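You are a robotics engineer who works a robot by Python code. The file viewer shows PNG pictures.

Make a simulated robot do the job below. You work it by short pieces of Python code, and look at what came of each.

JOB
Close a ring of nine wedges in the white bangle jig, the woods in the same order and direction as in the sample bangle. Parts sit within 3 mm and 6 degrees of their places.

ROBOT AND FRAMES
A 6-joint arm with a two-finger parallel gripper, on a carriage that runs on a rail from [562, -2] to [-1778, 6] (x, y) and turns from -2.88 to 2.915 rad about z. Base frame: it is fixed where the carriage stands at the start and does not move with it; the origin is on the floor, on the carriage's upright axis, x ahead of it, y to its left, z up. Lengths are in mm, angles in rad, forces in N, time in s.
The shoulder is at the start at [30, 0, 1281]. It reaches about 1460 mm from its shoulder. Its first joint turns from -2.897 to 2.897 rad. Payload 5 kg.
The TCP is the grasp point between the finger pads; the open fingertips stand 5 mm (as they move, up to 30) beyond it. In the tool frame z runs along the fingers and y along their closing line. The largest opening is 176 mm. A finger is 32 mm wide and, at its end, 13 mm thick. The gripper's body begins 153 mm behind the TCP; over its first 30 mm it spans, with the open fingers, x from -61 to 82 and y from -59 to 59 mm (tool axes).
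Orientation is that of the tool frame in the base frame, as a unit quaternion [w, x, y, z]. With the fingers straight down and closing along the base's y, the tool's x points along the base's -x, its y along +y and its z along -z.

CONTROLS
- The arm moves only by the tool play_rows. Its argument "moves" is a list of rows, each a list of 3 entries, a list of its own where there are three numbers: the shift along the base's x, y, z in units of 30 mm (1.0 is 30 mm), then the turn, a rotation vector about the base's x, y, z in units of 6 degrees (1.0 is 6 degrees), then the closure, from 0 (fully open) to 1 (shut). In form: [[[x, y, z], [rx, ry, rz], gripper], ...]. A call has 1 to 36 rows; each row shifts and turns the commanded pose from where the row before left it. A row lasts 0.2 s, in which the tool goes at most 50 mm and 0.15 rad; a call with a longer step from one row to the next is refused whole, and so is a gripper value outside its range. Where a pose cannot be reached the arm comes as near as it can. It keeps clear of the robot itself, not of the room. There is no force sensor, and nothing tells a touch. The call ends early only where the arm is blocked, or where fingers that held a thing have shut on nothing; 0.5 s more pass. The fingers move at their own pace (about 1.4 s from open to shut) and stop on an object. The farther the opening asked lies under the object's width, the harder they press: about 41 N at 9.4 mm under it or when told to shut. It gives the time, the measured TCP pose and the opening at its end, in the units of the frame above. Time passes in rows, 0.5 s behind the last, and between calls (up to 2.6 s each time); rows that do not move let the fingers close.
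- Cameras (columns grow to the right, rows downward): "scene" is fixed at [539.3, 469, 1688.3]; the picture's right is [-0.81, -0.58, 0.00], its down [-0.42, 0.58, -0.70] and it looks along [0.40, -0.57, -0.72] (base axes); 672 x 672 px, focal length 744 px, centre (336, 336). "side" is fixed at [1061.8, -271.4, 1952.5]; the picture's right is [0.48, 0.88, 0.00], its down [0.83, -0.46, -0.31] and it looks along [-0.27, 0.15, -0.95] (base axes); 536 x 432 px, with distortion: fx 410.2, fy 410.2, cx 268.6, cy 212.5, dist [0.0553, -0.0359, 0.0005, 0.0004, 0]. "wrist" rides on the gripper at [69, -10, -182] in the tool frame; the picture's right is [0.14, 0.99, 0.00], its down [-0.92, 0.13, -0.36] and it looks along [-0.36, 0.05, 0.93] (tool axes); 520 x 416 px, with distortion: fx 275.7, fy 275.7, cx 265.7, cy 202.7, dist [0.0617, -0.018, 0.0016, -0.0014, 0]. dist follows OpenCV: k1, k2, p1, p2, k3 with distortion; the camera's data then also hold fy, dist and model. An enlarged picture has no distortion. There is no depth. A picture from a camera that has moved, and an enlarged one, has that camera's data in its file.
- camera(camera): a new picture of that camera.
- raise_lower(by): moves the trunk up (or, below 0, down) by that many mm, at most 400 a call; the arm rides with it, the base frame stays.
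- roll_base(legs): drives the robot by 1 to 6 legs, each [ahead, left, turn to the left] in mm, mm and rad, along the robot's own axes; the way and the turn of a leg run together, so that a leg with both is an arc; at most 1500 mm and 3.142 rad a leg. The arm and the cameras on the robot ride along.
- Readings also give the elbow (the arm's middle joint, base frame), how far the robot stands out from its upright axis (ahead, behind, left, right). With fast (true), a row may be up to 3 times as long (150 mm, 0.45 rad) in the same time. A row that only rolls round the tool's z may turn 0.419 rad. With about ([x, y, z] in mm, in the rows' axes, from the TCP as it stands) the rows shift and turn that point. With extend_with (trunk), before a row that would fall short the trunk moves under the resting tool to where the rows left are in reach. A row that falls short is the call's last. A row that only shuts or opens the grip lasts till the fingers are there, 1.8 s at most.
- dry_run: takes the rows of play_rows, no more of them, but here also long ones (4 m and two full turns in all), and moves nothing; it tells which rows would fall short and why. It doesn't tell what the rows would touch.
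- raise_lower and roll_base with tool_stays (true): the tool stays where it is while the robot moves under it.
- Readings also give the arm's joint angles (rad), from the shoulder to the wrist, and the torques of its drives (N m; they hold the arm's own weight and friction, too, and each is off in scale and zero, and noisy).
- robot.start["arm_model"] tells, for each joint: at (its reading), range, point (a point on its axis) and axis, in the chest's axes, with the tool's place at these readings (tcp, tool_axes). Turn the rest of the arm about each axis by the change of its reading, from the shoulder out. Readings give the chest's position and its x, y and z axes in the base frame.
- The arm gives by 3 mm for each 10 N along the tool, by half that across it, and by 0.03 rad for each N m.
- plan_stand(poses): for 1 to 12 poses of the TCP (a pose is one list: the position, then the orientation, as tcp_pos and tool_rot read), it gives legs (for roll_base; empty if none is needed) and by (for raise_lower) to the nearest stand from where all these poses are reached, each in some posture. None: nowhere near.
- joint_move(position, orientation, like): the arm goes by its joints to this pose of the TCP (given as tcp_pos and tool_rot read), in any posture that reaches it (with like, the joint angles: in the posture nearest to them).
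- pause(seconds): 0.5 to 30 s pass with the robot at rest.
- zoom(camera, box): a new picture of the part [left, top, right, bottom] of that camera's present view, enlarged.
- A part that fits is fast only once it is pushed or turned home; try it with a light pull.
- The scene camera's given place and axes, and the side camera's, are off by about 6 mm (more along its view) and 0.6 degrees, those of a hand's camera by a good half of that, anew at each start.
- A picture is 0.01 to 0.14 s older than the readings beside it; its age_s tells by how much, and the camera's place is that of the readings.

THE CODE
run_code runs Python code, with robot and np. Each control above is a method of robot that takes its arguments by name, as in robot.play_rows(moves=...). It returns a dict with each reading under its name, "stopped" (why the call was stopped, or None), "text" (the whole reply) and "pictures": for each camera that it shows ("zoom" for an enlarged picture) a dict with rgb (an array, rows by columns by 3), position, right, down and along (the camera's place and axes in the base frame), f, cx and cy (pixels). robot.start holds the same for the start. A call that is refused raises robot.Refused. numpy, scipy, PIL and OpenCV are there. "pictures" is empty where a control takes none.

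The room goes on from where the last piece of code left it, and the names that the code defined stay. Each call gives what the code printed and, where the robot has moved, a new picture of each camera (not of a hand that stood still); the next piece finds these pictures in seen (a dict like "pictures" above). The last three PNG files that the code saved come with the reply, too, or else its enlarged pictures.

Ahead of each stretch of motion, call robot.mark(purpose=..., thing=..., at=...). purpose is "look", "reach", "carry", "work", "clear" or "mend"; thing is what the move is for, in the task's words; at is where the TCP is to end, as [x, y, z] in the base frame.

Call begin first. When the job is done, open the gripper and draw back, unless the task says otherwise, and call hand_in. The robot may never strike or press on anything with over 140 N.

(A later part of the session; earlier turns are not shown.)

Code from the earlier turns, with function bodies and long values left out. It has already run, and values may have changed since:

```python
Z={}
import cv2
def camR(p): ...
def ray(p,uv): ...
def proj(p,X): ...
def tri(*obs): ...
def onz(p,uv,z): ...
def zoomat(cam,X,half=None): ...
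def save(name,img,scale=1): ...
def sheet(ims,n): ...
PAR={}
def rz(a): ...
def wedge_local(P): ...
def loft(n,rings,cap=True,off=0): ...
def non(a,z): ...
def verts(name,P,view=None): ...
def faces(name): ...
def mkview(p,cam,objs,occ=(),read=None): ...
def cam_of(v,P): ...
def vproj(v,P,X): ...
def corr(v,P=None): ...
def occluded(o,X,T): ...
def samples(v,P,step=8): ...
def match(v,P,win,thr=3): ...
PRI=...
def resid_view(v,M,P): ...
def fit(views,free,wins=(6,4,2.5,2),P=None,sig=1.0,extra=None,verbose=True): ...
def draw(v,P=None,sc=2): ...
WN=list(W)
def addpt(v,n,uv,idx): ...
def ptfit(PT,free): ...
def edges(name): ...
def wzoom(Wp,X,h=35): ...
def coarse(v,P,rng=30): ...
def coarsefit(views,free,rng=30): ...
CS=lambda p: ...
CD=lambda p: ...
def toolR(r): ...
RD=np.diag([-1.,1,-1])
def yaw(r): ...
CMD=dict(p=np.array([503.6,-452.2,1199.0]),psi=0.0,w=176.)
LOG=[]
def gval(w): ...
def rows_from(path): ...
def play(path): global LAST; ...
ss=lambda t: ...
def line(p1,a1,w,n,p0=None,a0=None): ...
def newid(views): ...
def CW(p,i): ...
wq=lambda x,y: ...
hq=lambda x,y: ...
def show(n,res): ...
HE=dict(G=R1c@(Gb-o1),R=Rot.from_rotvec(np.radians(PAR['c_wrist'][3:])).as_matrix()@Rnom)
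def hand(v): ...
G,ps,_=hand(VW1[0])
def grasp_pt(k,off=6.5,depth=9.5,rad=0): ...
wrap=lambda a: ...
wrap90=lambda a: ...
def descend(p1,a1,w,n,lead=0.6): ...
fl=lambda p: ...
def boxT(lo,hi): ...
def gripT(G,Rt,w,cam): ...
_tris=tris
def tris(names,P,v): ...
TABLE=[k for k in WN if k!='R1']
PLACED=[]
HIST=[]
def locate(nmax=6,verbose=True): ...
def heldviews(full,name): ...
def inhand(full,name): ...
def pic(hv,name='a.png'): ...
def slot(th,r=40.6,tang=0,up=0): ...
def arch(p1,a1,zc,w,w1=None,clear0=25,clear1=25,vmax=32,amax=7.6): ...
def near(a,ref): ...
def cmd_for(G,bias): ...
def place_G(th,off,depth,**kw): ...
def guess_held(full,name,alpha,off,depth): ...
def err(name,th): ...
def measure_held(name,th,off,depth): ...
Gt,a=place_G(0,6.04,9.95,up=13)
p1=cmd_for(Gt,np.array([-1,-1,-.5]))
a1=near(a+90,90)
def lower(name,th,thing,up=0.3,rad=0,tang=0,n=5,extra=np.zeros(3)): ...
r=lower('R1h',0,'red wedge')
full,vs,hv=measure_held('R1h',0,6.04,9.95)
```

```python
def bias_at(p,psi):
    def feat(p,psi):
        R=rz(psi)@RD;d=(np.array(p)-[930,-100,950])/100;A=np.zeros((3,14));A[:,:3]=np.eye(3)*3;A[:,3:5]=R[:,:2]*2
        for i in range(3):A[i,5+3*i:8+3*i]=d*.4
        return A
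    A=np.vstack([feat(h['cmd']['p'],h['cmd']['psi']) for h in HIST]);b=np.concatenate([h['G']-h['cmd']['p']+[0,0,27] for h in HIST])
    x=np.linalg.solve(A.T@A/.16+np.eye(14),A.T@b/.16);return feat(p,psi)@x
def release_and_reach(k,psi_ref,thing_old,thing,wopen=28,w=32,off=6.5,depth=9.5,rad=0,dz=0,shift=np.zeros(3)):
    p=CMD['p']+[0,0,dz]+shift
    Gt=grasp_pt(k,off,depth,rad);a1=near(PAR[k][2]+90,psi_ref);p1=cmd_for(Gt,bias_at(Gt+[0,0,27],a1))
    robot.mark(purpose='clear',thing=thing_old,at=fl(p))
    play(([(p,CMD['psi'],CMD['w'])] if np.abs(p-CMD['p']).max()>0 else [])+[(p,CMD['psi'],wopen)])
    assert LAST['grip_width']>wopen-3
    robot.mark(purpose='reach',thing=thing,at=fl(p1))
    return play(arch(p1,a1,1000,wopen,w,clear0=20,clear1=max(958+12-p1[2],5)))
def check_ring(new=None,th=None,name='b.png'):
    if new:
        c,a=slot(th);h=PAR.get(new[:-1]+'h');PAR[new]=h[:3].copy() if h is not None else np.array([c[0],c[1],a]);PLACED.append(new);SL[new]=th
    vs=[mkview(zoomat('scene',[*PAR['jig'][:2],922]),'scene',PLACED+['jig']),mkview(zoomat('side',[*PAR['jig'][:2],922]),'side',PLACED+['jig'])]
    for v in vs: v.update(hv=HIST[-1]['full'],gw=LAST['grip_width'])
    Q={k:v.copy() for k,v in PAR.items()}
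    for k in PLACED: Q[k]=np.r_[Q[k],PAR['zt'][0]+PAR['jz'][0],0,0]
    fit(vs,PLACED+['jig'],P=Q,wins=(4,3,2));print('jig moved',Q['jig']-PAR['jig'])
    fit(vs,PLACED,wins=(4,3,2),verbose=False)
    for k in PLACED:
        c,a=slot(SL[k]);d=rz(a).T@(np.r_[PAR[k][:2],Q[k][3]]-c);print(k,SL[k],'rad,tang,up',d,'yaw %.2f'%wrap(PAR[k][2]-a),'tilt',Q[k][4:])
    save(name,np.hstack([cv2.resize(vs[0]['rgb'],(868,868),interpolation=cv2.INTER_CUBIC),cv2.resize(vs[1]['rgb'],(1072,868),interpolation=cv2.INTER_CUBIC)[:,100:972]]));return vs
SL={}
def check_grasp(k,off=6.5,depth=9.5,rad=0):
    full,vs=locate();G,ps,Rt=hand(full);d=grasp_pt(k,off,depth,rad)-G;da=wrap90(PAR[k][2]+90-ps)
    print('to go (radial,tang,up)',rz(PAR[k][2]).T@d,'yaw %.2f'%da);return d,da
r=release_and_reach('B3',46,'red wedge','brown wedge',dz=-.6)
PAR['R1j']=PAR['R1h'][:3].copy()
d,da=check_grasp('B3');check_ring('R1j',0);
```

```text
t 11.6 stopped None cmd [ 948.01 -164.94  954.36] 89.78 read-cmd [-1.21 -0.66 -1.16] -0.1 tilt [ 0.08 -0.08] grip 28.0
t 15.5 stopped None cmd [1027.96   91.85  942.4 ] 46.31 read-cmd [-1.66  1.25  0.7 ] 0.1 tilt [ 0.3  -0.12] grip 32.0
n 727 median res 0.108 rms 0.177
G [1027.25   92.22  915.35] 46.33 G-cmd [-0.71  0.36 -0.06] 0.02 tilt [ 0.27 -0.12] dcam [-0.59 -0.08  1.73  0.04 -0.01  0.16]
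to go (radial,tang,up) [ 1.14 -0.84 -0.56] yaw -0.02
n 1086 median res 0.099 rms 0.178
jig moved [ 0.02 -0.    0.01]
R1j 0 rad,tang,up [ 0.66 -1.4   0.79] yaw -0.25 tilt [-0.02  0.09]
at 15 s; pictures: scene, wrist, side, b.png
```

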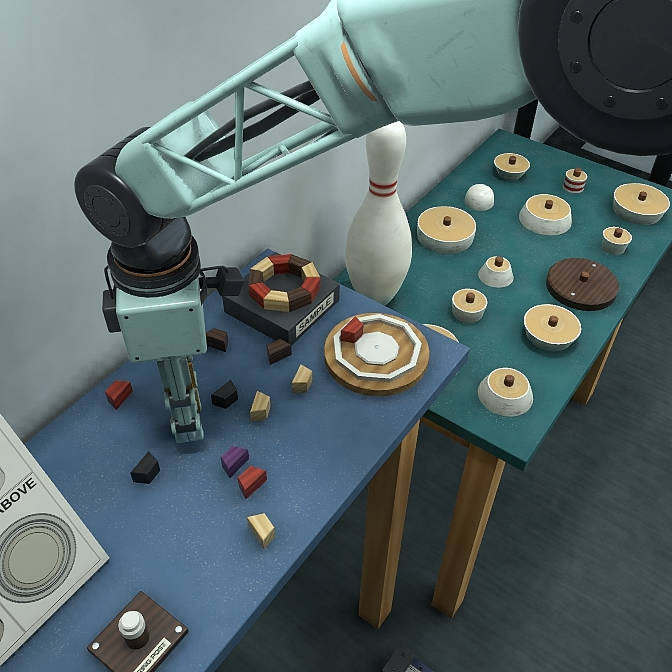

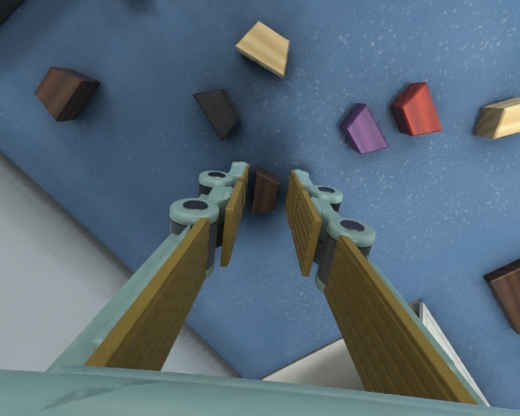

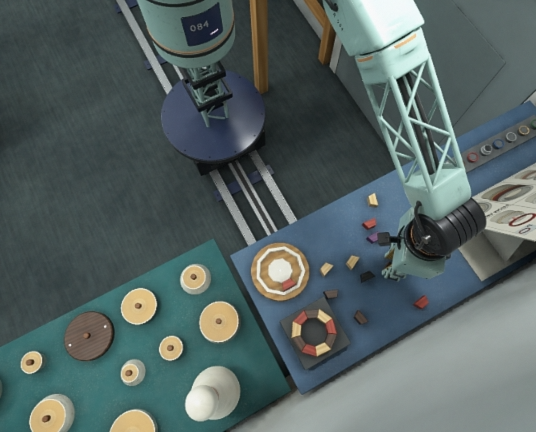

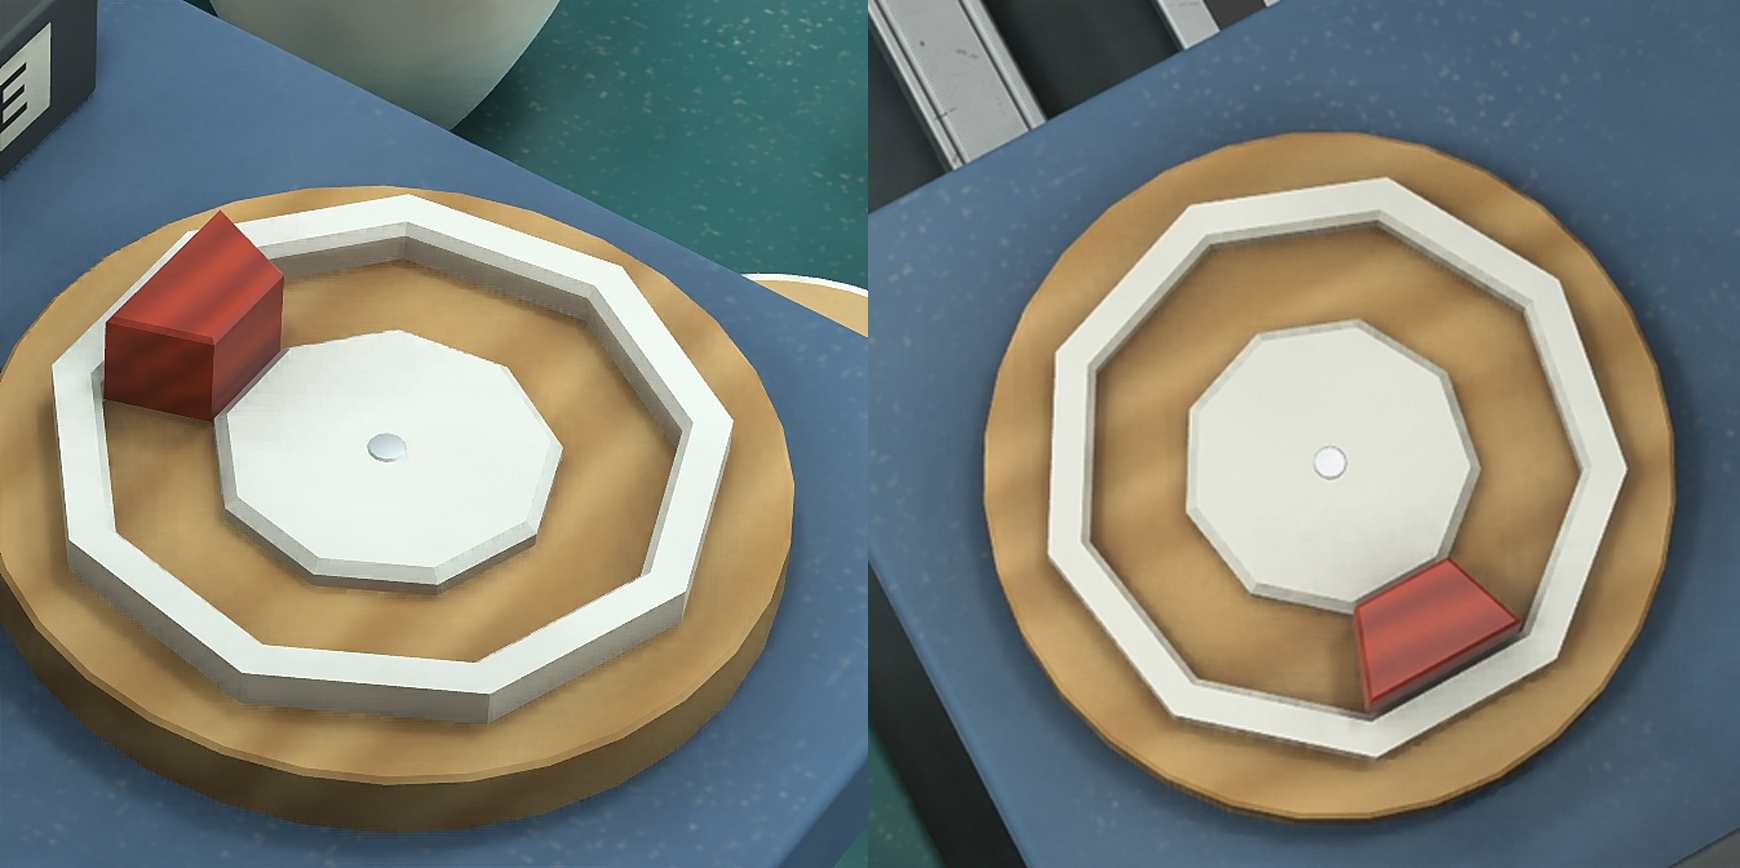

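```python
ZO=0.82
_verts=verts
def verts(name,P,view=None):
    V=_verts(name,P,view)
    return V+[0,0,ZO] if (name.endswith('j') and len(P[name])==3) else V
def slot(th,r=40.6,tang=0,up=0):
    x,y,a=PAR['jig'];return np.array([x,y,PAR['zt'][0]+PAR['jz'][0]+ZO+up])+rz(a+th)@[r,tang,0],a+th
import inspect
def check_ring(new=None,th=None,name='b.png'):
    if new:
        c,a=slot(th);h=PAR.get(new[:-1]+'h');PAR[new]=h[:3].copy() if h is not None else np.array([c[0],c[1],a]);PLACED.append(new);SL[new]=th
    vs=[mkview(zoomat('scene',[913,-156,918]),'scene',PLACED+['jig']),mkview(zoomat('side',[913,-156,918]),'side',PLACED+['jig'])]
    for v in vs: v.update(hv=HIST[-1]['full'],gw=LAST['grip_width'])
    Q={k:v.copy() for k,v in PAR.items()}
    for k in PLACED: Q[k]=np.r_[Q[k],slot(0)[0][2],0,0]
    fit(vs,PLACED+['jig'],P=Q,wins=(4,3,2));print('jig moved',Q['jig']-PAR['jig'])
    fit(vs,PLACED,wins=(4,3,2),verbose=False)
    for k in PLACED:
        c,a=slot(SL[k]);d=rz(a).T@(np.r_[PAR[k][:2],Q[k][3]]-c);print(k,SL[k],'rad,tang,up',d,'yaw %.2f'%wrap(PAR[k][2]-a),'tilt',Q[k][4:])
    save(name,np.hstack([vs[0]['rgb'],cv2.resize(vs[1]['rgb'],(830,672),interpolation=cv2.INTER_CUBIC)[:,80:752]]));return vs
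def gap(a,b):
    """gaps (outer, inner) between the cw end of a and the ccw end of b"""
    A=verts(a,PAR);B=verts(b,PAR);d=A[0,:2]-A[3,:2];n=np.array([d[1],-d[0]])/np.linalg.norm(d)
    return np.array([(B[1,:2]-A[0,:2])@n,(B[2,:2]-A[3,:2])@n])
check_ring()
def grip_and_carry(k,th,thing,d,da,off=6.5,depth=9.5,tang=-3.,up=12,turn=None,w=14):
    p=CMD['p']+d;a=CMD['psi']+da
    robot.mark(purpose='reach',thing=thing,at=fl(p))
    play([(p,a,CMD['w']-4 if CMD['w']>29 else CMD['w']),(p,a,w)] if np.abs(d).max()>0 else [(p,a,w)])
    assert 17<LAST['grip_width']<21.5
    TABLE.remove(k)
    Gt,al=place_G(th,off,depth,up=up,tang=tang);a1=a+(wrap(al-PAR[k][2]) if turn is None else turn);p1=cmd_for(Gt,bias_at(Gt+[0,0,27],a1))
    robot.mark(purpose='carry',thing=thing,at=fl(p1-[0,0,up]))
    zc=p[2]+58
    play(arch(p1,a1,zc,w,clear0=24,clear1=max(25-up,5)))
    return measure_held(k+'h',th,off,depth)
full,vs,hv=grip_and_carry('B3',-40,'brown wedge',d,da,tang=-3.5);print(gap('R1j','B3h'))
```

```text
n 1101 median res 0.07 rms 0.145
jig moved [-0.01  0.    0.02]
R1j 0 rad,tang,up [ 0.23 -0.73  0.1 ] yaw -0.21 tilt [-0.15  0.  ]
t 16.2 stopped None cmd [1028.21   90.47  941.84] 46.29 read-cmd [-1.51 -0.27  0.16] 0.12 tilt [ 0.3  -0.12] grip 19.0
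t 20.2 stopped None cmd [ 931.63 -192.69  967.63] 49.65 read-cmd [-1.23 -0.91 -1.43] 0.15 tilt [-0.16 -0.2 ] grip 19.0
n 586 median res 0.095 rms 0.171
G [ 930.55 -193.23  940.1 ] 49.72 G-cmd [-1.08 -0.55 -0.54] 0.06 tilt [-0.17 -0.21] dcam [ 0.87  0.73  1.44 -0.03 -0.02 -0.02]
n 83 median res 0.163 rms 0.239
sd [0.09 0.15 0.25 0.1  0.23 0.53] inhand (array([-6.33,  0.34, -9.8 ]), np.float64(-0.31147713521353637))
B3h vs slot: radial 0.30 tang(ccw) -3.99 up 11.57 yaw -0.27 tilt [-0.42  0.09]
[3.71 3.67]
at 20 s; pictures: scene, wrist, side, b.png, a.png
```

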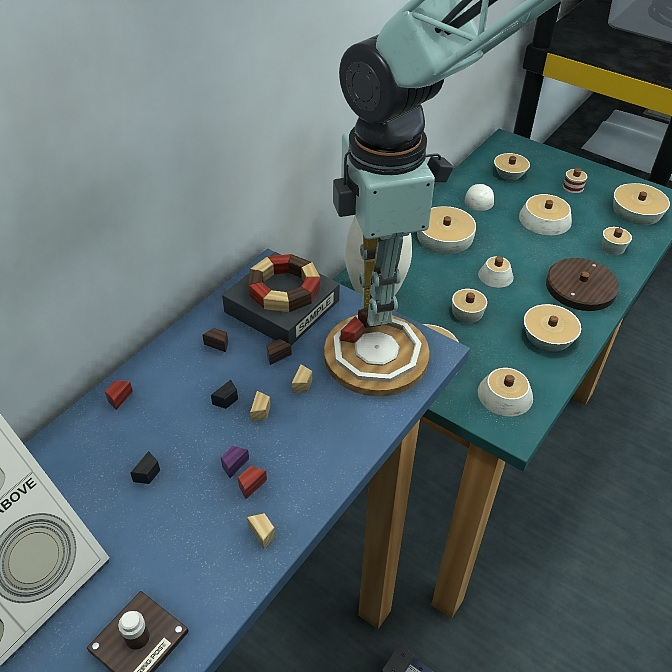

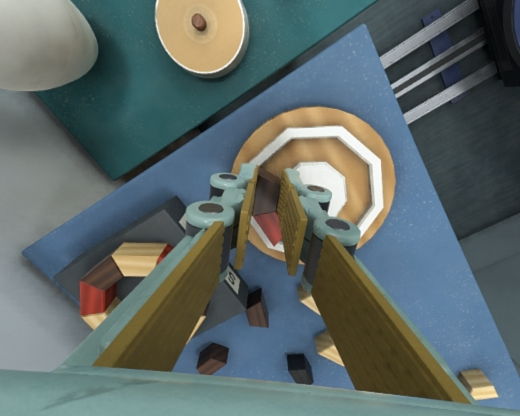

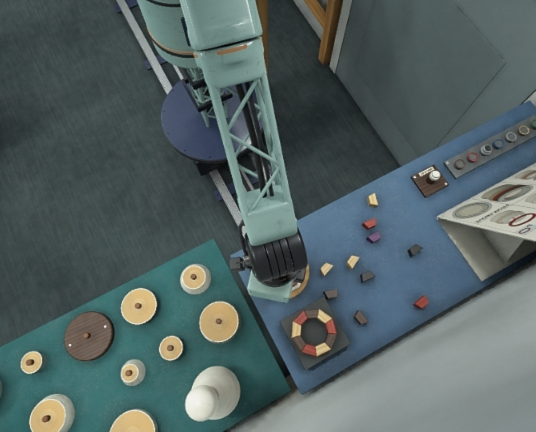

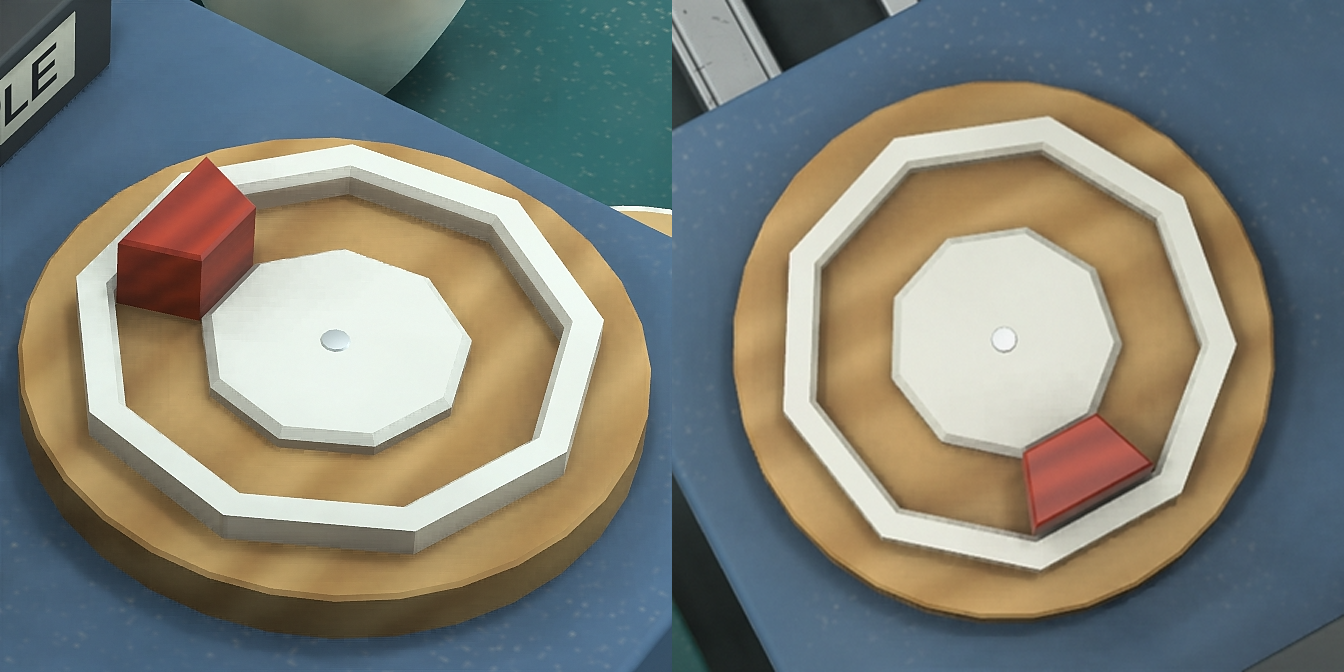

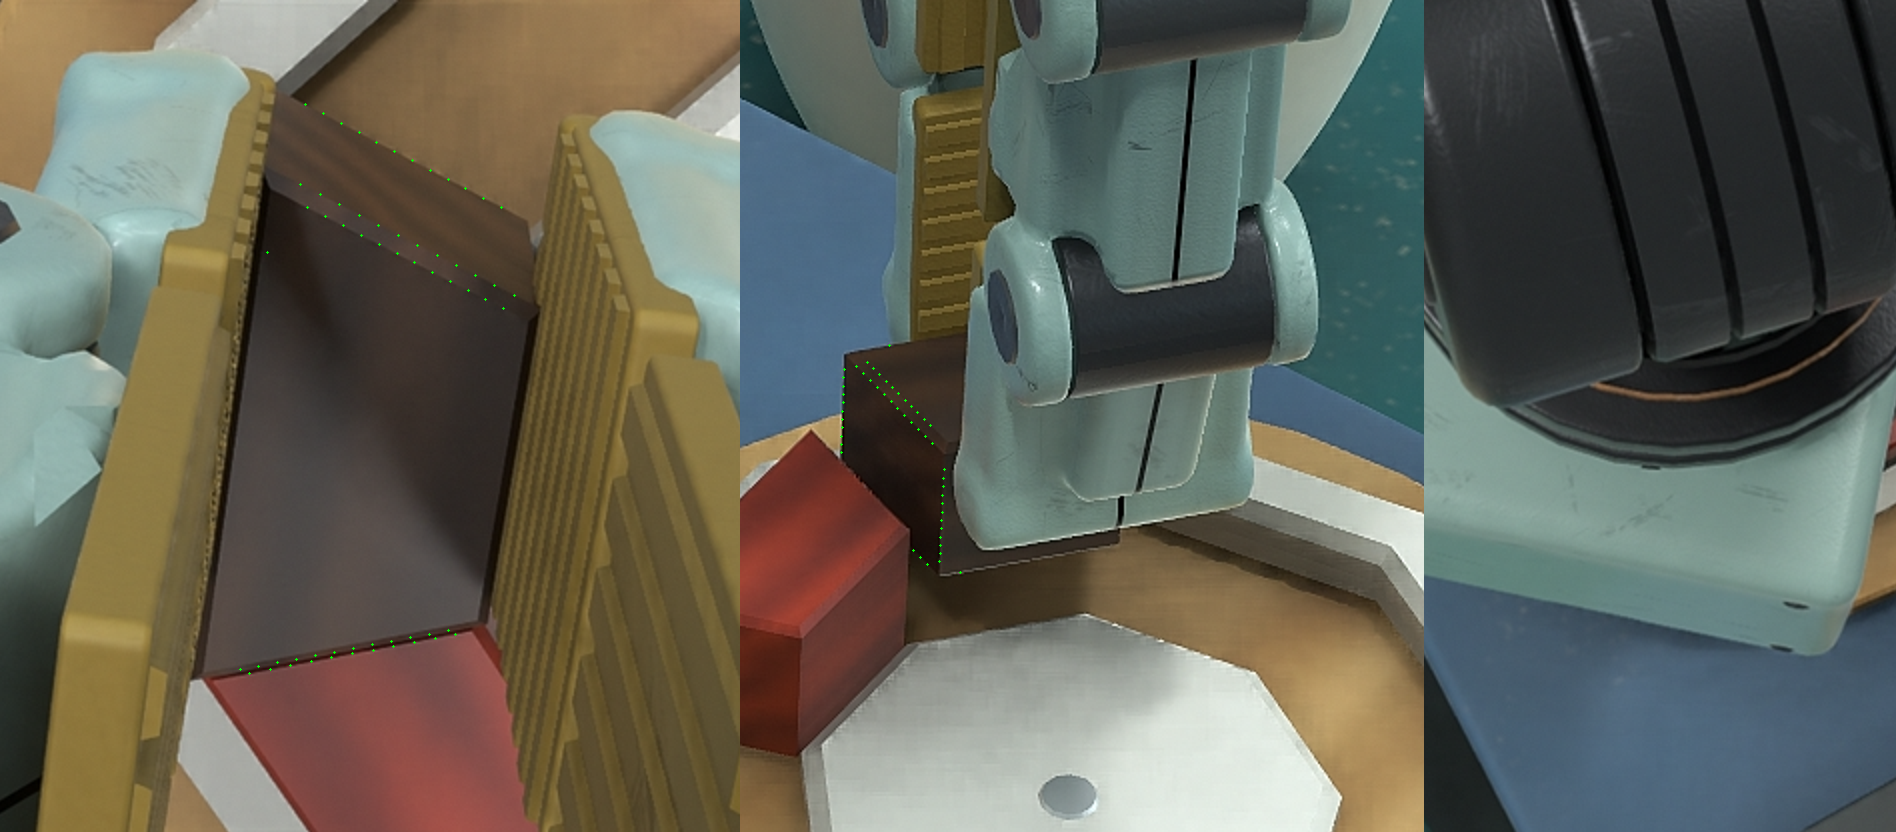

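```python
def fit_held(full,hv,name,th):
    G,ps,Rt=hand(full)
    for v in hv: v['gw']=max(v['gw'],19.9)
    def ex(P):
        V=verts(name,P);L=(V-G)@Rt
        return np.array([(L[8:,1].mean()-.04)/.12,wrap90(P[name][2]+90-ps+.05)/.12,(L[:4,1].mean()-L[4:8,1].mean())/.1])
    sd=fit(hv,[name],wins=(6,4,3,2),extra=[ex]);print('sd',sd[name],'inhand',inhand(full,name));err(name,th);pic(hv)
    if PLACED: print('gap',gap(PLACED[-1],name))
def pic(hv,name='a.png'):
    a,b=[draw(v) for v in hv[:2]];save(name,np.hstack([a[:760,150:890],b[256:1016,330:1014]]),.8)
def measure_held(name,th,off,depth):
    full,vs=locate();guess_held(full,name,th,off,depth);hv=heldviews(full,name)
    coarsefit(hv[:1],[name],14);fit_held(full,hv,name,th);return full,vs,hv
fit_held(full,hv,'B3h',-40)
r=lower('B3h',-40,'brown wedge',tang=-.3,up=.3)
full,vs,hv=measure_held('B3h',-40,6.3,9.8)
```

```text
n 87 median res 0.194 rms 0.402
sd [0.07 0.09 0.11 0.09 0.19 0.24] inhand (array([-6.31,  0.24, -9.79]), np.float64(-0.08117276742132162))
B3h vs slot: radial 0.39 tang(ccw) -4.00 up 11.56 yaw -0.04 tilt [-0.38  0.11]
gap [3.69 3.73]
t 21.4 stopped None cmd [ 933.73 -189.62  956.37] 49.69 read-cmd [ 0.27 -0.08  0.93] 0.01 tilt [0.21 0.1 ] grip 19.0
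n 597 median res 0.11 rms 0.354
G [ 933.08 -189.67  929.16] 49.68 G-cmd [-0.64 -0.05 -0.21] -0.01 tilt [0.23 0.14] dcam [-1.04 -0.74  0.72  0.07  0.01 -0.09]
n 69 median res 0.112 rms 0.172
sd [0.06 0.11 0.11 0.18 0.19 0.24] inhand (array([-6.18, -0.01, -9.66]), np.float64(-0.06502730382933919))
B3h vs slot: radial 0.32 tang(ccw) 0.30 up 0.55 yaw -0.06 tilt [ 0.03 -0.07]
gap [-0.38 -0.34]
at 21 s; pictures: scene, wrist, side, a.png
```

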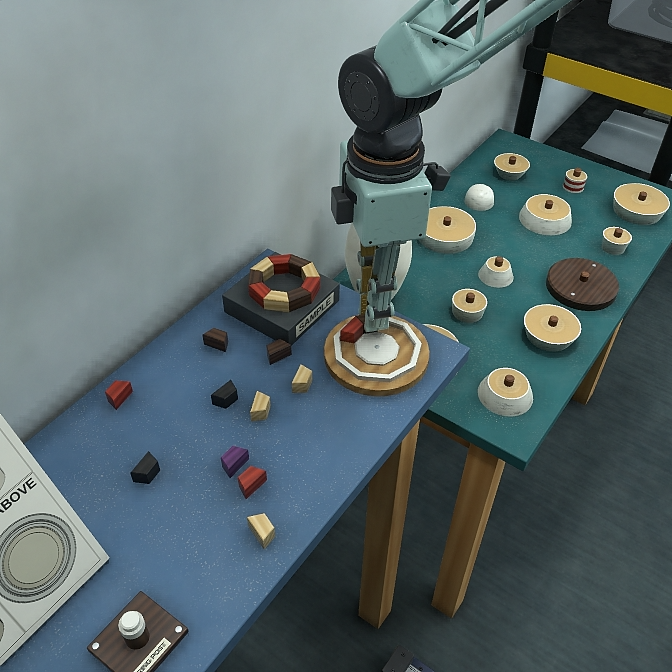

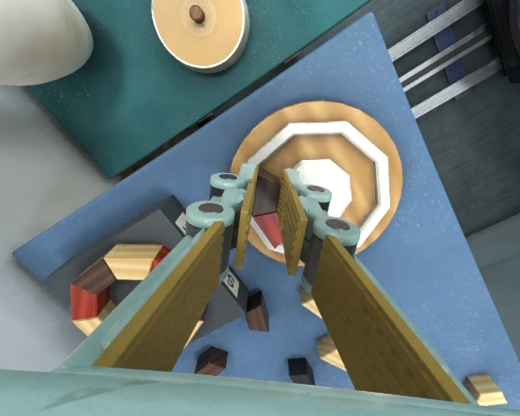

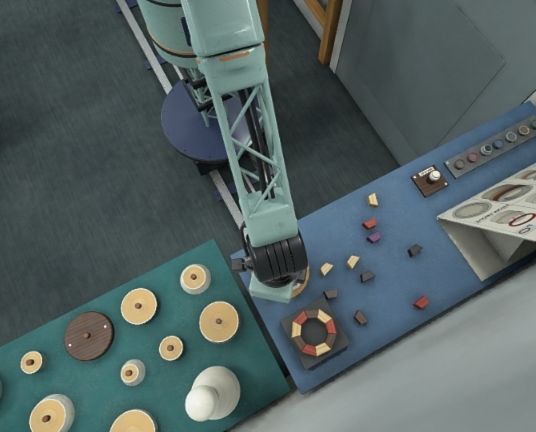

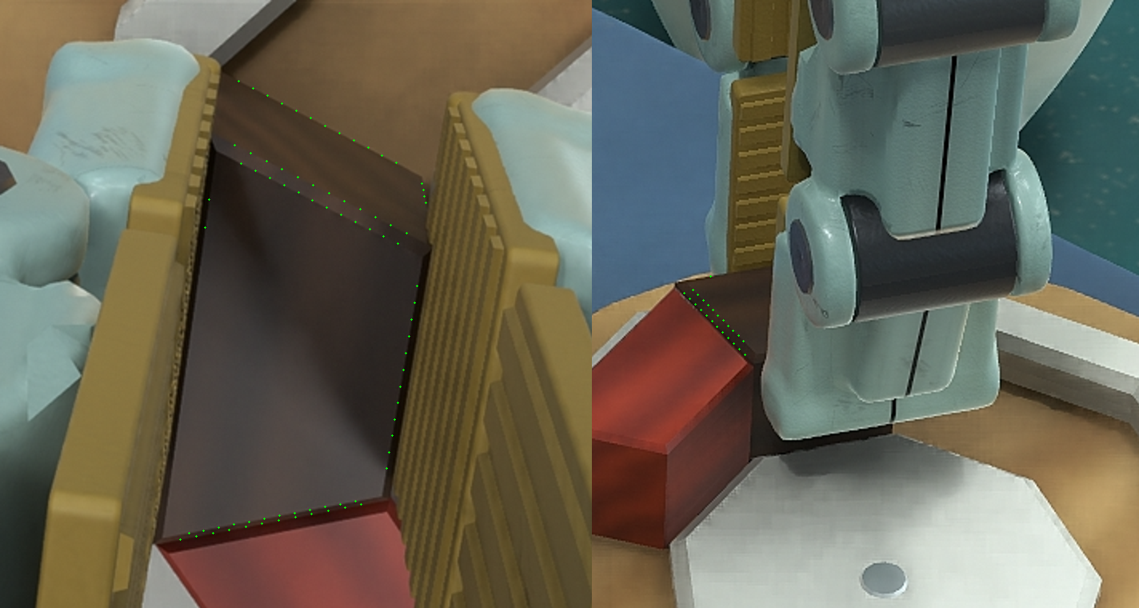

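```python
b1=tri((CS(Z['s1']),(381,495)),(CD(Z['d2']),(306,33)))[0];print('box corner',b1)
jr=np.linalg.norm(onz(CD(Z['jd']),(182/2,425/2),916)[:2]-PAR['jig'][:2]);print('base r',jr)
def clearance(k,w,off=6.5,rad=0):
    x,y,a=PAR[k];out={}
    obs={o:verts(o,PAR)[:4,:2] for o in TABLE if o!=k}
    obs['box']=b1[:2]+np.array([[0,0],[124,0],[124,-124],[0,-124]]);t=np.linspace(0,6.28,60);obs['jig']=PAR['jig'][:2]+jr*np.c_[np.cos(t),np.sin(t)]
    pts=np.array([[rad+s*(w/2+u),v-off,0] for s in(1,-1) for u in np.linspace(0,13,8) for v in np.linspace(-16,16,33)])@rz(a).T+[x,y,0]
    for o,poly in obs.items(): out[o]=min(-cv2.pointPolygonTest(poly.astype(np.float32),(float(p[0]),float(p[1])),True) for p in pts)
    return [(o,round(v,1)) for o,v in sorted(out.items(),key=lambda e:e[1])[:2]]
for k in ['M1','R3','B1','M3','R2','B2','M2']: print(k,clearance(k,30))
assert clearance('M1',30)[0][1]>3
r=release_and_reach('M1',108,'brown wedge','pale wedge',w=30)
PAR['B3j']=PAR['B3h'][:3].copy();PLACED.append('B3j');SL['B3j']=-40
d,da=check_grasp('M1');check_ring();
```

```text
box corner [1014.62  -98.75  937.12]
base r 74.00994229840688
M1 [('jig', 6.4), ('B1', 20.1)]
R3 [('K2', 80.0), ('K1', 96.6)]
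B1 [('box', 4.8), ('M1', 19.0)]
M3 [('R2', 29.0), ('P', 65.0)]
R2 [('P', -1.7), ('M3', 17.9)]
B2 [('box', 25.7), ('K1', 62.4)]
M2 [('K1', 7.7), ('M1', 16.8)]
t 22.2 stopped None cmd [ 933.73 -189.62  956.37] 49.69 read-cmd [ 0.07 -0.08  0.73] 0.01 tilt [0.21 0.1 ] grip 28.5
t 25.8 stopped None cmd [959.8  -59.76 941.96] 108.06 read-cmd [-1.1  -1.64 -0.36] -0.25 tilt [ 0.03 -0.16] grip 28.5
n 1195 median res 0.114 rms 0.295
G [958.46 -60.37 914.21] 107.76 G-cmd [-1.34 -0.61 -0.74] -0.31 tilt [-0.   -0.16] dcam [ 0.52 -0.22  1.33  0.02 -0.03 -0.04]
to go (radial,tang,up) [-0.26 -0.19  0.57] yaw 0.31
n 939 median res 0.073 rms 0.154
jig moved [-0.01  0.    0.02]
R1j 0 rad,tang,up [ 0.37 -0.33  0.09] yaw -0.15 tilt [-0.35  0.01]
B3j -40 rad,tang,up [0.25 0.26 0.1 ] yaw -0.18 tilt [0.01 0.04]
at 26 s; pictures: scene, wrist, side, b.png
```

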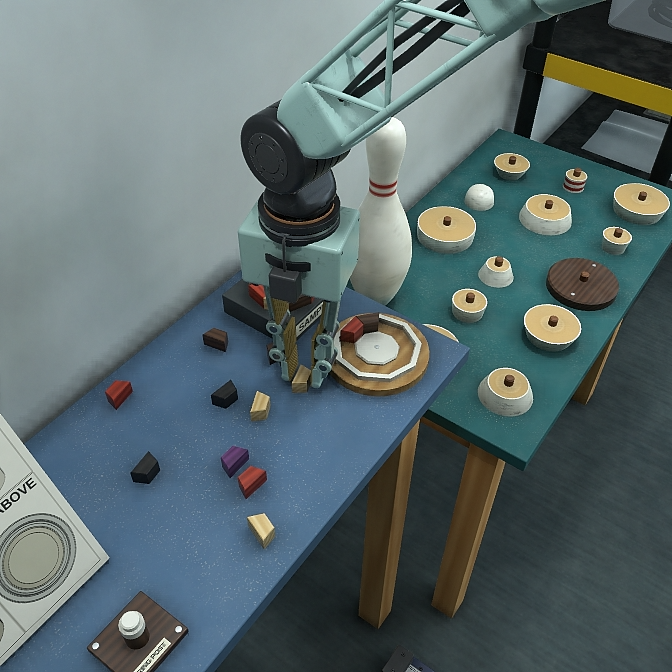

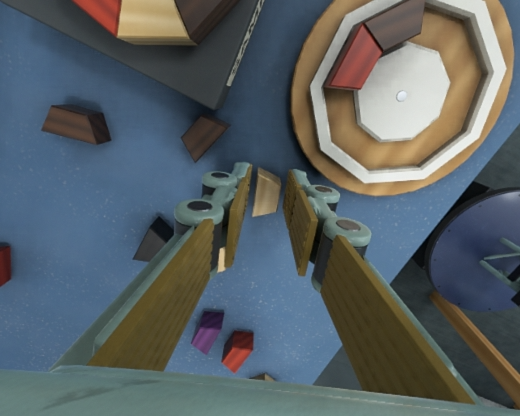

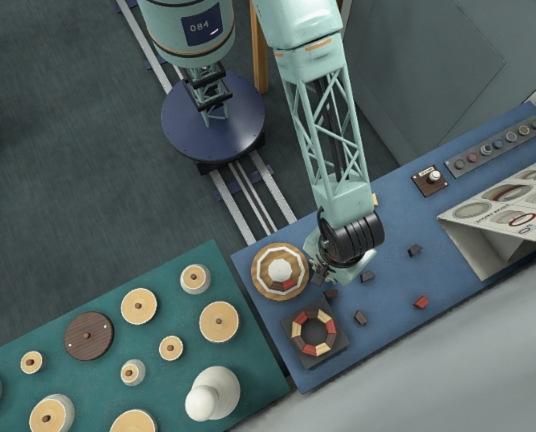

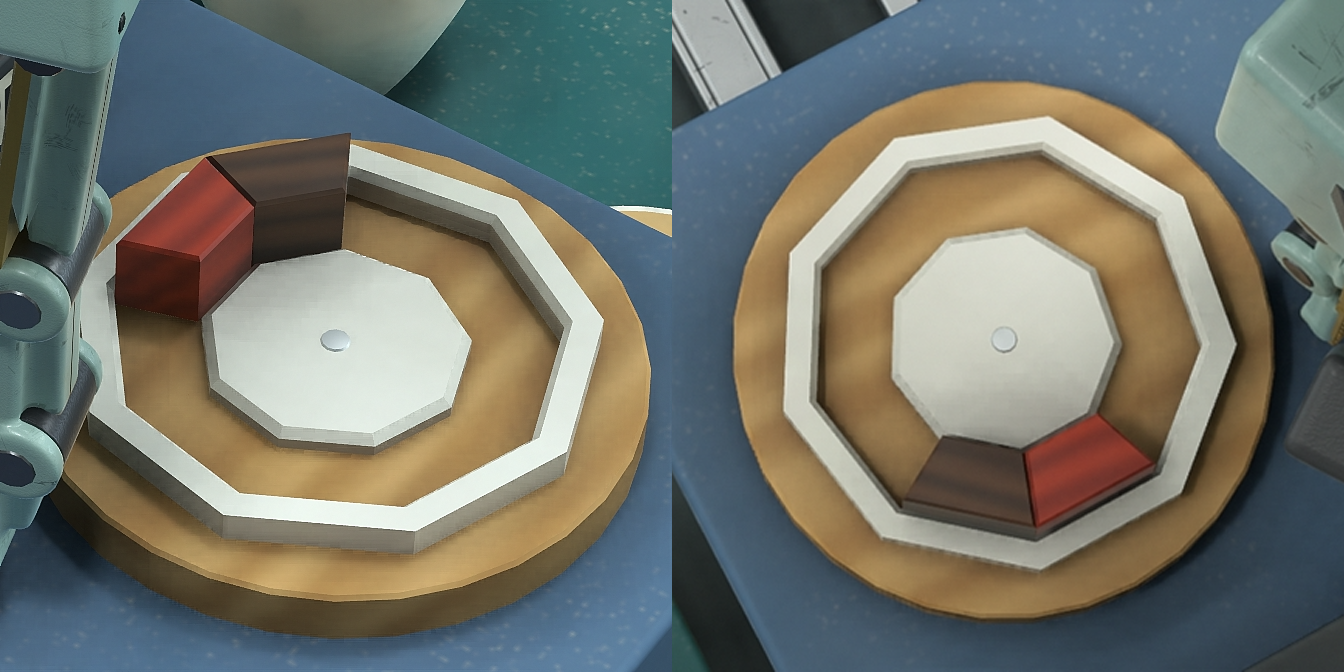

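```python
full,vs,hv=grip_and_carry('M1',-80,'pale wedge',np.zeros(3),0,off=6.3,depth=10.1,tang=-2.5)
```

```text
t 26.6 stopped None cmd [959.8  -59.76 941.96] 108.06 read-cmd [-1.2  -1.54 -0.16] -0.25 tilt [ 0.12 -0.23] grip 19.3
t 31.7 stopped None cmd [ 904.16 -199.76  967.43] 9.67 read-cmd [-0.26  0.46 -0.83] 0.08 tilt [-0.11 -0.01] grip 19.3
n 573 median res 0.081 rms 0.145
G [ 903.3  -199.97  939.49] 9.7 G-cmd [-0.86 -0.21 -0.93] 0.03 tilt [-0.12 -0.01] dcam [-0.42  0.08  1.39  0.03  0.03  0.01]
n 66 median res 0.096 rms 0.167
sd [0.13 0.12 0.11 0.38 0.17 0.24] inhand (array([-6.16,  0.07, -9.8 ]), np.float64(-0.04050901458123235))
M1h vs slot: radial -0.39 tang(ccw) -3.03 up 10.99 yaw -0.01 tilt [ 0.2  -0.08]
gap [3.44 3.48]
at 32 s; pictures: scene, wrist, side, a.png
```

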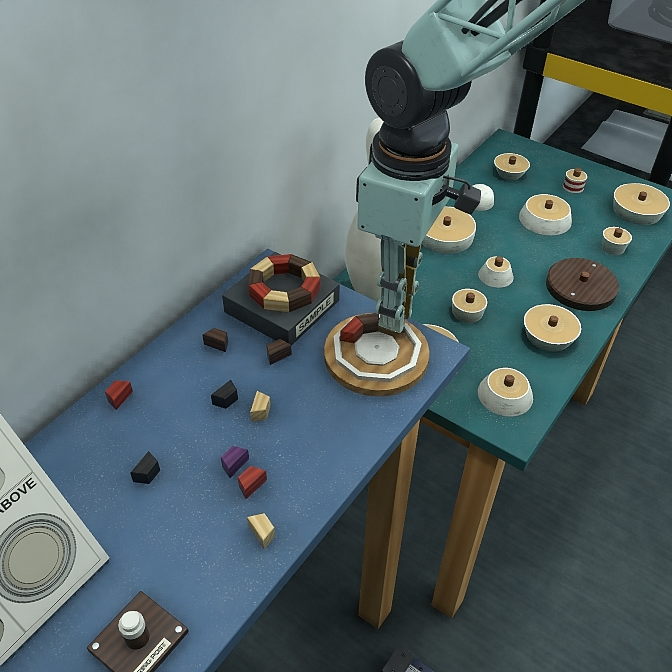

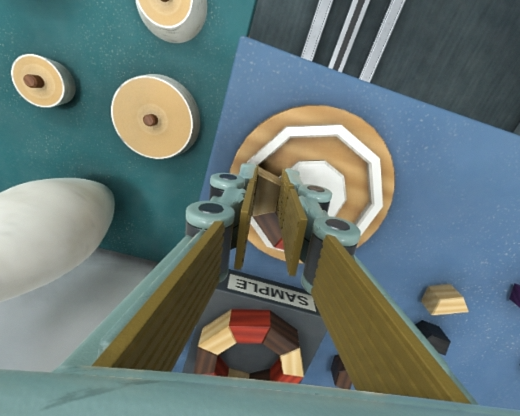

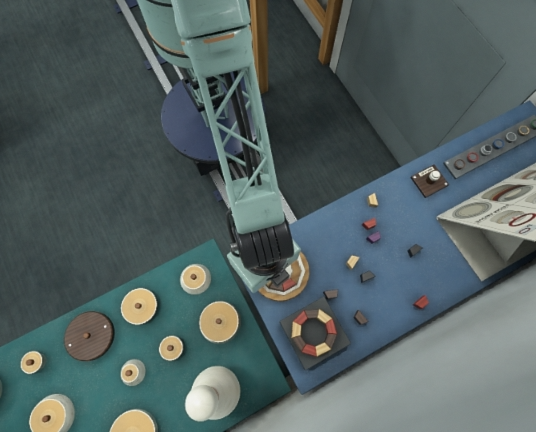

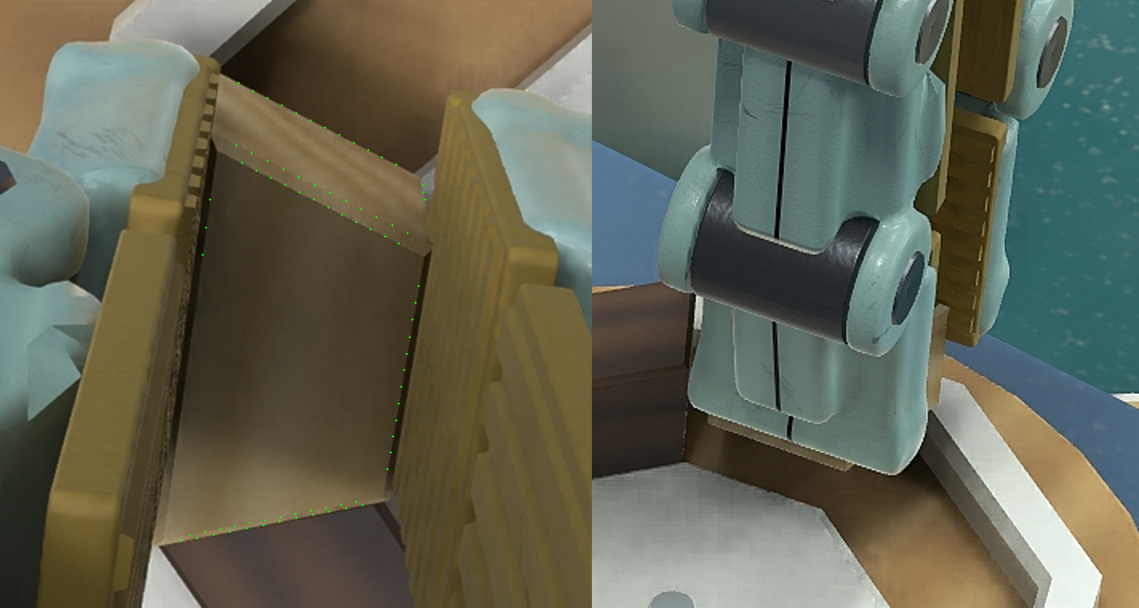

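```python
def blend(f=.7):
    h=HIST[-1];b=h['G']-h['cmd']['p']+[0,0,27];e=f*(b-bias_at(CMD['p'],CMD['psi']));print('blend',e);return e
r=lower('M1h',-80,'pale wedge',tang=0.,up=.3,extra=blend())
full,vs,hv=measure_held('M1h',-80,6.2,9.8)
```

```text
blend [-0.16  0.08 -0.37]
t 32.8 stopped None cmd [ 907.06 -199.56  956.37] 9.68 read-cmd [ 0.24 -0.24  0.33] 0.07 tilt [-0.12  0.1 ] grip 19.3
n 591 median res 0.086 rms 0.15
G [ 905.61 -199.89  929.09] 9.71 G-cmd [-1.45 -0.33 -0.27] 0.03 tilt [-0.12  0.02] dcam [ 0.12 -1.11  0.4  -0.01  0.08 -0.04]
n 58 median res 0.123 rms 0.722
sd [0.14 0.14 0.11 0.43 0.18 0.24] inhand (array([ -5.64,   0.15, -11.85]), np.float64(-0.03155447060707672))
M1h vs slot: radial -0.21 tang(ccw) -1.18 up 2.64 yaw 0.00 tilt [0.4  0.05]
gap [1.76 1.81]
at 33 s; pictures: scene, wrist, side, a.png
```

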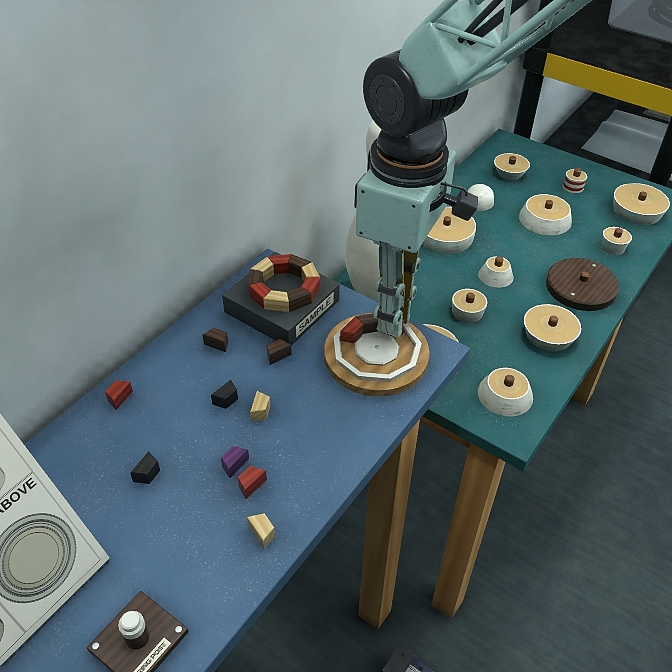

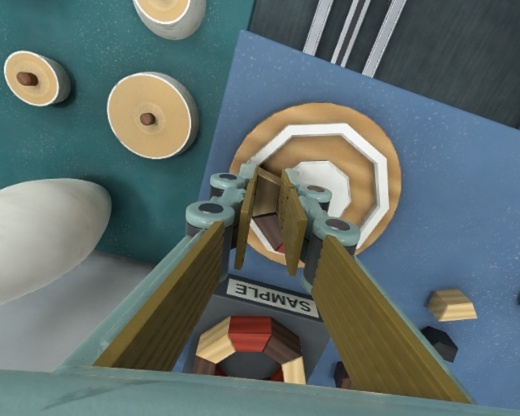

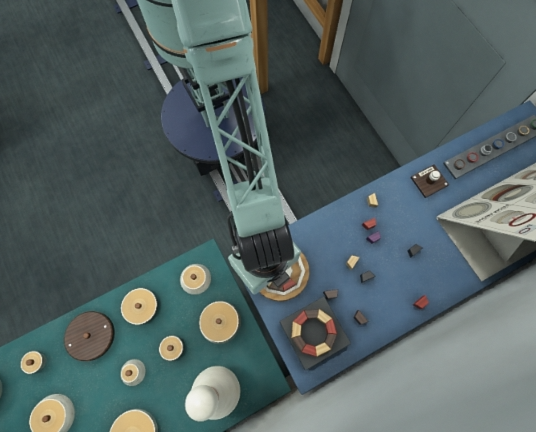

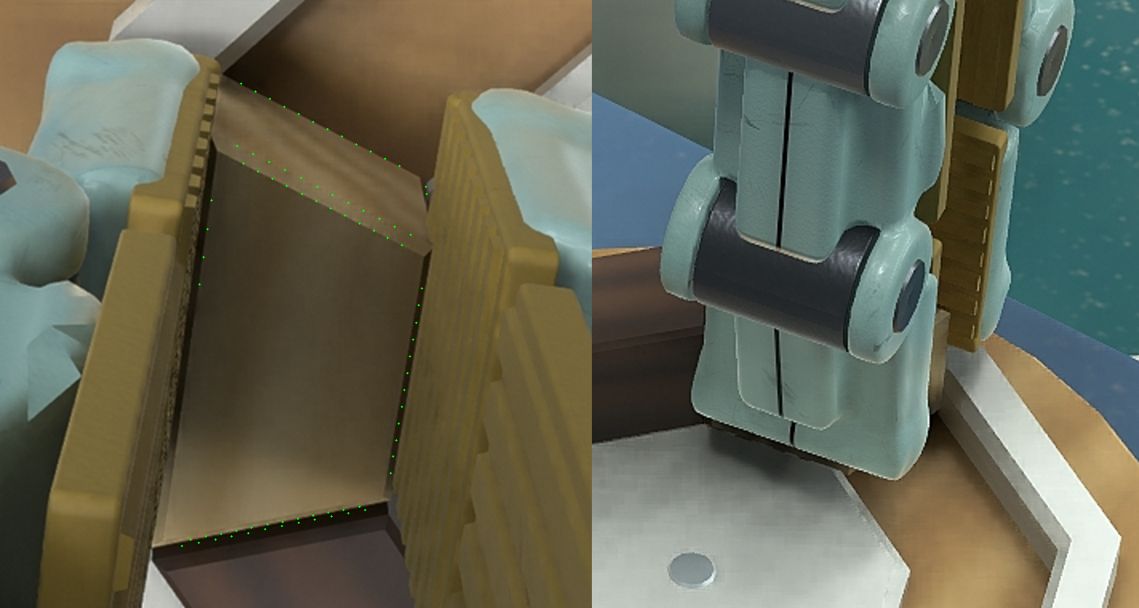

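```python
def by_hand(name,th,off,depth,full=None):
    full=full or HIST[-1]['full'];guess_held(full,name,th,off,depth);err(name,th);g=gap(PLACED[-1],name);print('gap',g);return g
by_hand('M1h',-80,6.16,9.8)
def adopt(k,th,shift=np.zeros(3)):
    PAR[k+'j']=PAR[k+'h'][:3]+np.r_[shift[:2],0];PLACED.append(k+'j');SL[k+'j']=th
sh=rz(-80)@[0.1,0.9,0]
r=release_and_reach('R3',-80,'pale wedge','red wedge',w=32,dz=-.3,shift=sh)
adopt('M1',-80,sh)
d,da=check_grasp('R3');check_ring();
```

```text
M1h vs slot: radial -0.05 tang(ccw) -0.83 up 0.60 yaw 0.04 tilt [0. 0.]
gap [1.47 1.54]
t 33.7 stopped None cmd [ 907.96 -199.5   956.07] 9.68 read-cmd [ 0.14  0.   -0.27] 0.07 tilt [-0.12  0.1 ] grip 28.1
t 38.3 stopped stopped in row 21: the arm was blocked; the commanded pose is now the measured one cmd [1140.01  115.34  941.63] -80.51 read-cmd [ 0.89 -0.94 87.47] -0.89 tilt [6.59 0.82] grip 32.7
n 204 median res 0.412 rms 0.774
G [1143.27  112.28 1003.44] -81.24 G-cmd [ 3.26 -3.06 88.81] -0.73 tilt [6.2  1.17] dcam [ 1.22  4.18 -1.84 -0.35  0.21  0.21]
to go (radial,tang,up) [  2.72  -3.56 -88.65] yaw 0.73
n 1208 median res 0.077 rms 0.167
jig moved [-0.01  0.    0.02]
R1j 0 rad,tang,up [ 0.37 -0.31  0.06] yaw -0.13 tilt [-0.01 -0.04]
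B3j -40 rad,tang,up [0.25 0.22 0.06] yaw -0.12 tilt [-0.09  0.04]
M1j -80 rad,tang,up [-0.16 -0.56  0.09] yaw -0.14 tilt [0.12 0.16]
at 38 s; pictures: scene, wrist, side, b.png
```

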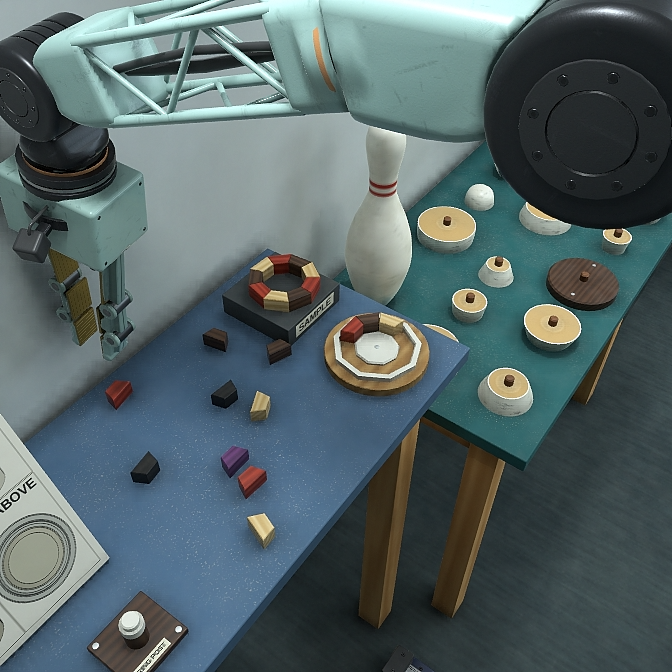

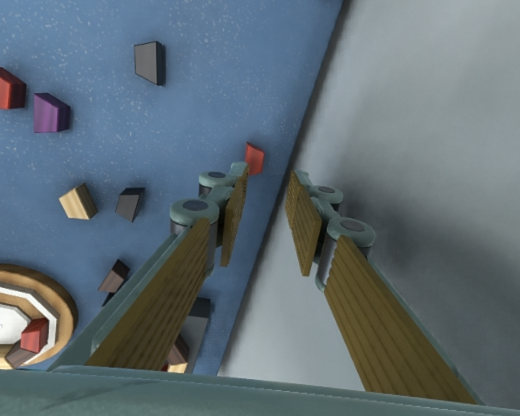

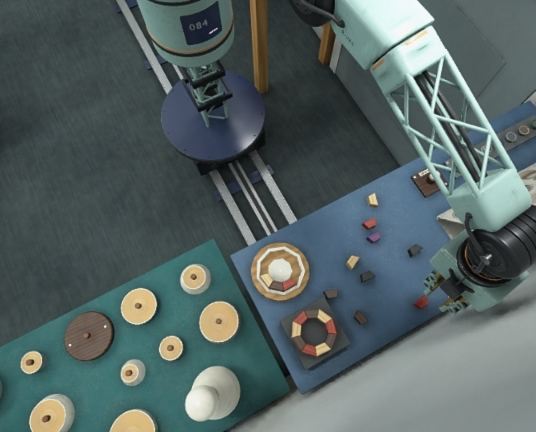

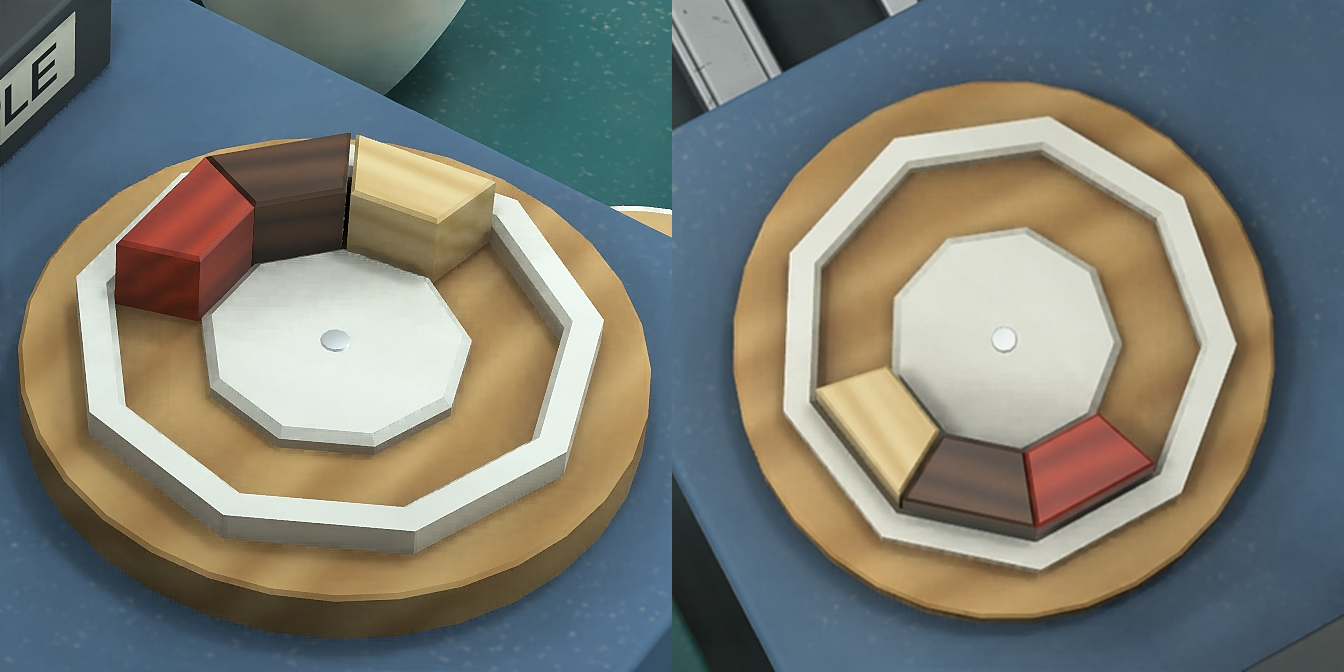

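```python
print(LAST['text']);HIST.pop()
Z['k1']=robot.zoom(camera='side',box=[390,215,536,333])['pictures']['zoom']
Z['k2']=robot.zoom(camera='side',box=[230,345,338,432])['pictures']['zoom']
Z['k3']=robot.zoom(camera='scene',box=[0,100,340,440])['pictures']['zoom']
save('a.png',Z['k1']['rgb'],2);save('b.png',Z['k2']['rgb'],2);save('c.png',Z['k3']['rgb'],1.3)
```

```text
t: 38.3
tcp_pos: [1140.9, 114.4, 1029.1]
tool_rot: [0.039, 0.651, 0.757, 0.043]
grip_width: 32.7
joint angles: [-0.099, 1.192, 0.0, 0.726, 0.002, 1.107, 1.517]
joint torques: [0.07, -88.31, -0.55, -18.63, -0.51, -1.41, 0.31]
elbow: [647.9, 62.2, 1478.5]
joints allow a turn about the tool's z of: [1.396, -4.363]
trunk travel left (down, up): [-246.0, 104.0]
robot x, y, heading: [-1.5, 0.3, 0.002]
stands out: [1188.0, 2007.0, 345.0, 247.0]
chest position: [-0.5, -0.6, 1280.3]
chest axes: [[1.0, 0.0003, -0.0012], [-0.0003, 1.0, -0.0003], [0.0012, 0.0003, 1.0]]
stopped in row 21: the arm was blocked; the commanded pose is now the measured one
at 38 s; pictures: a.png, b.png, c.png
```

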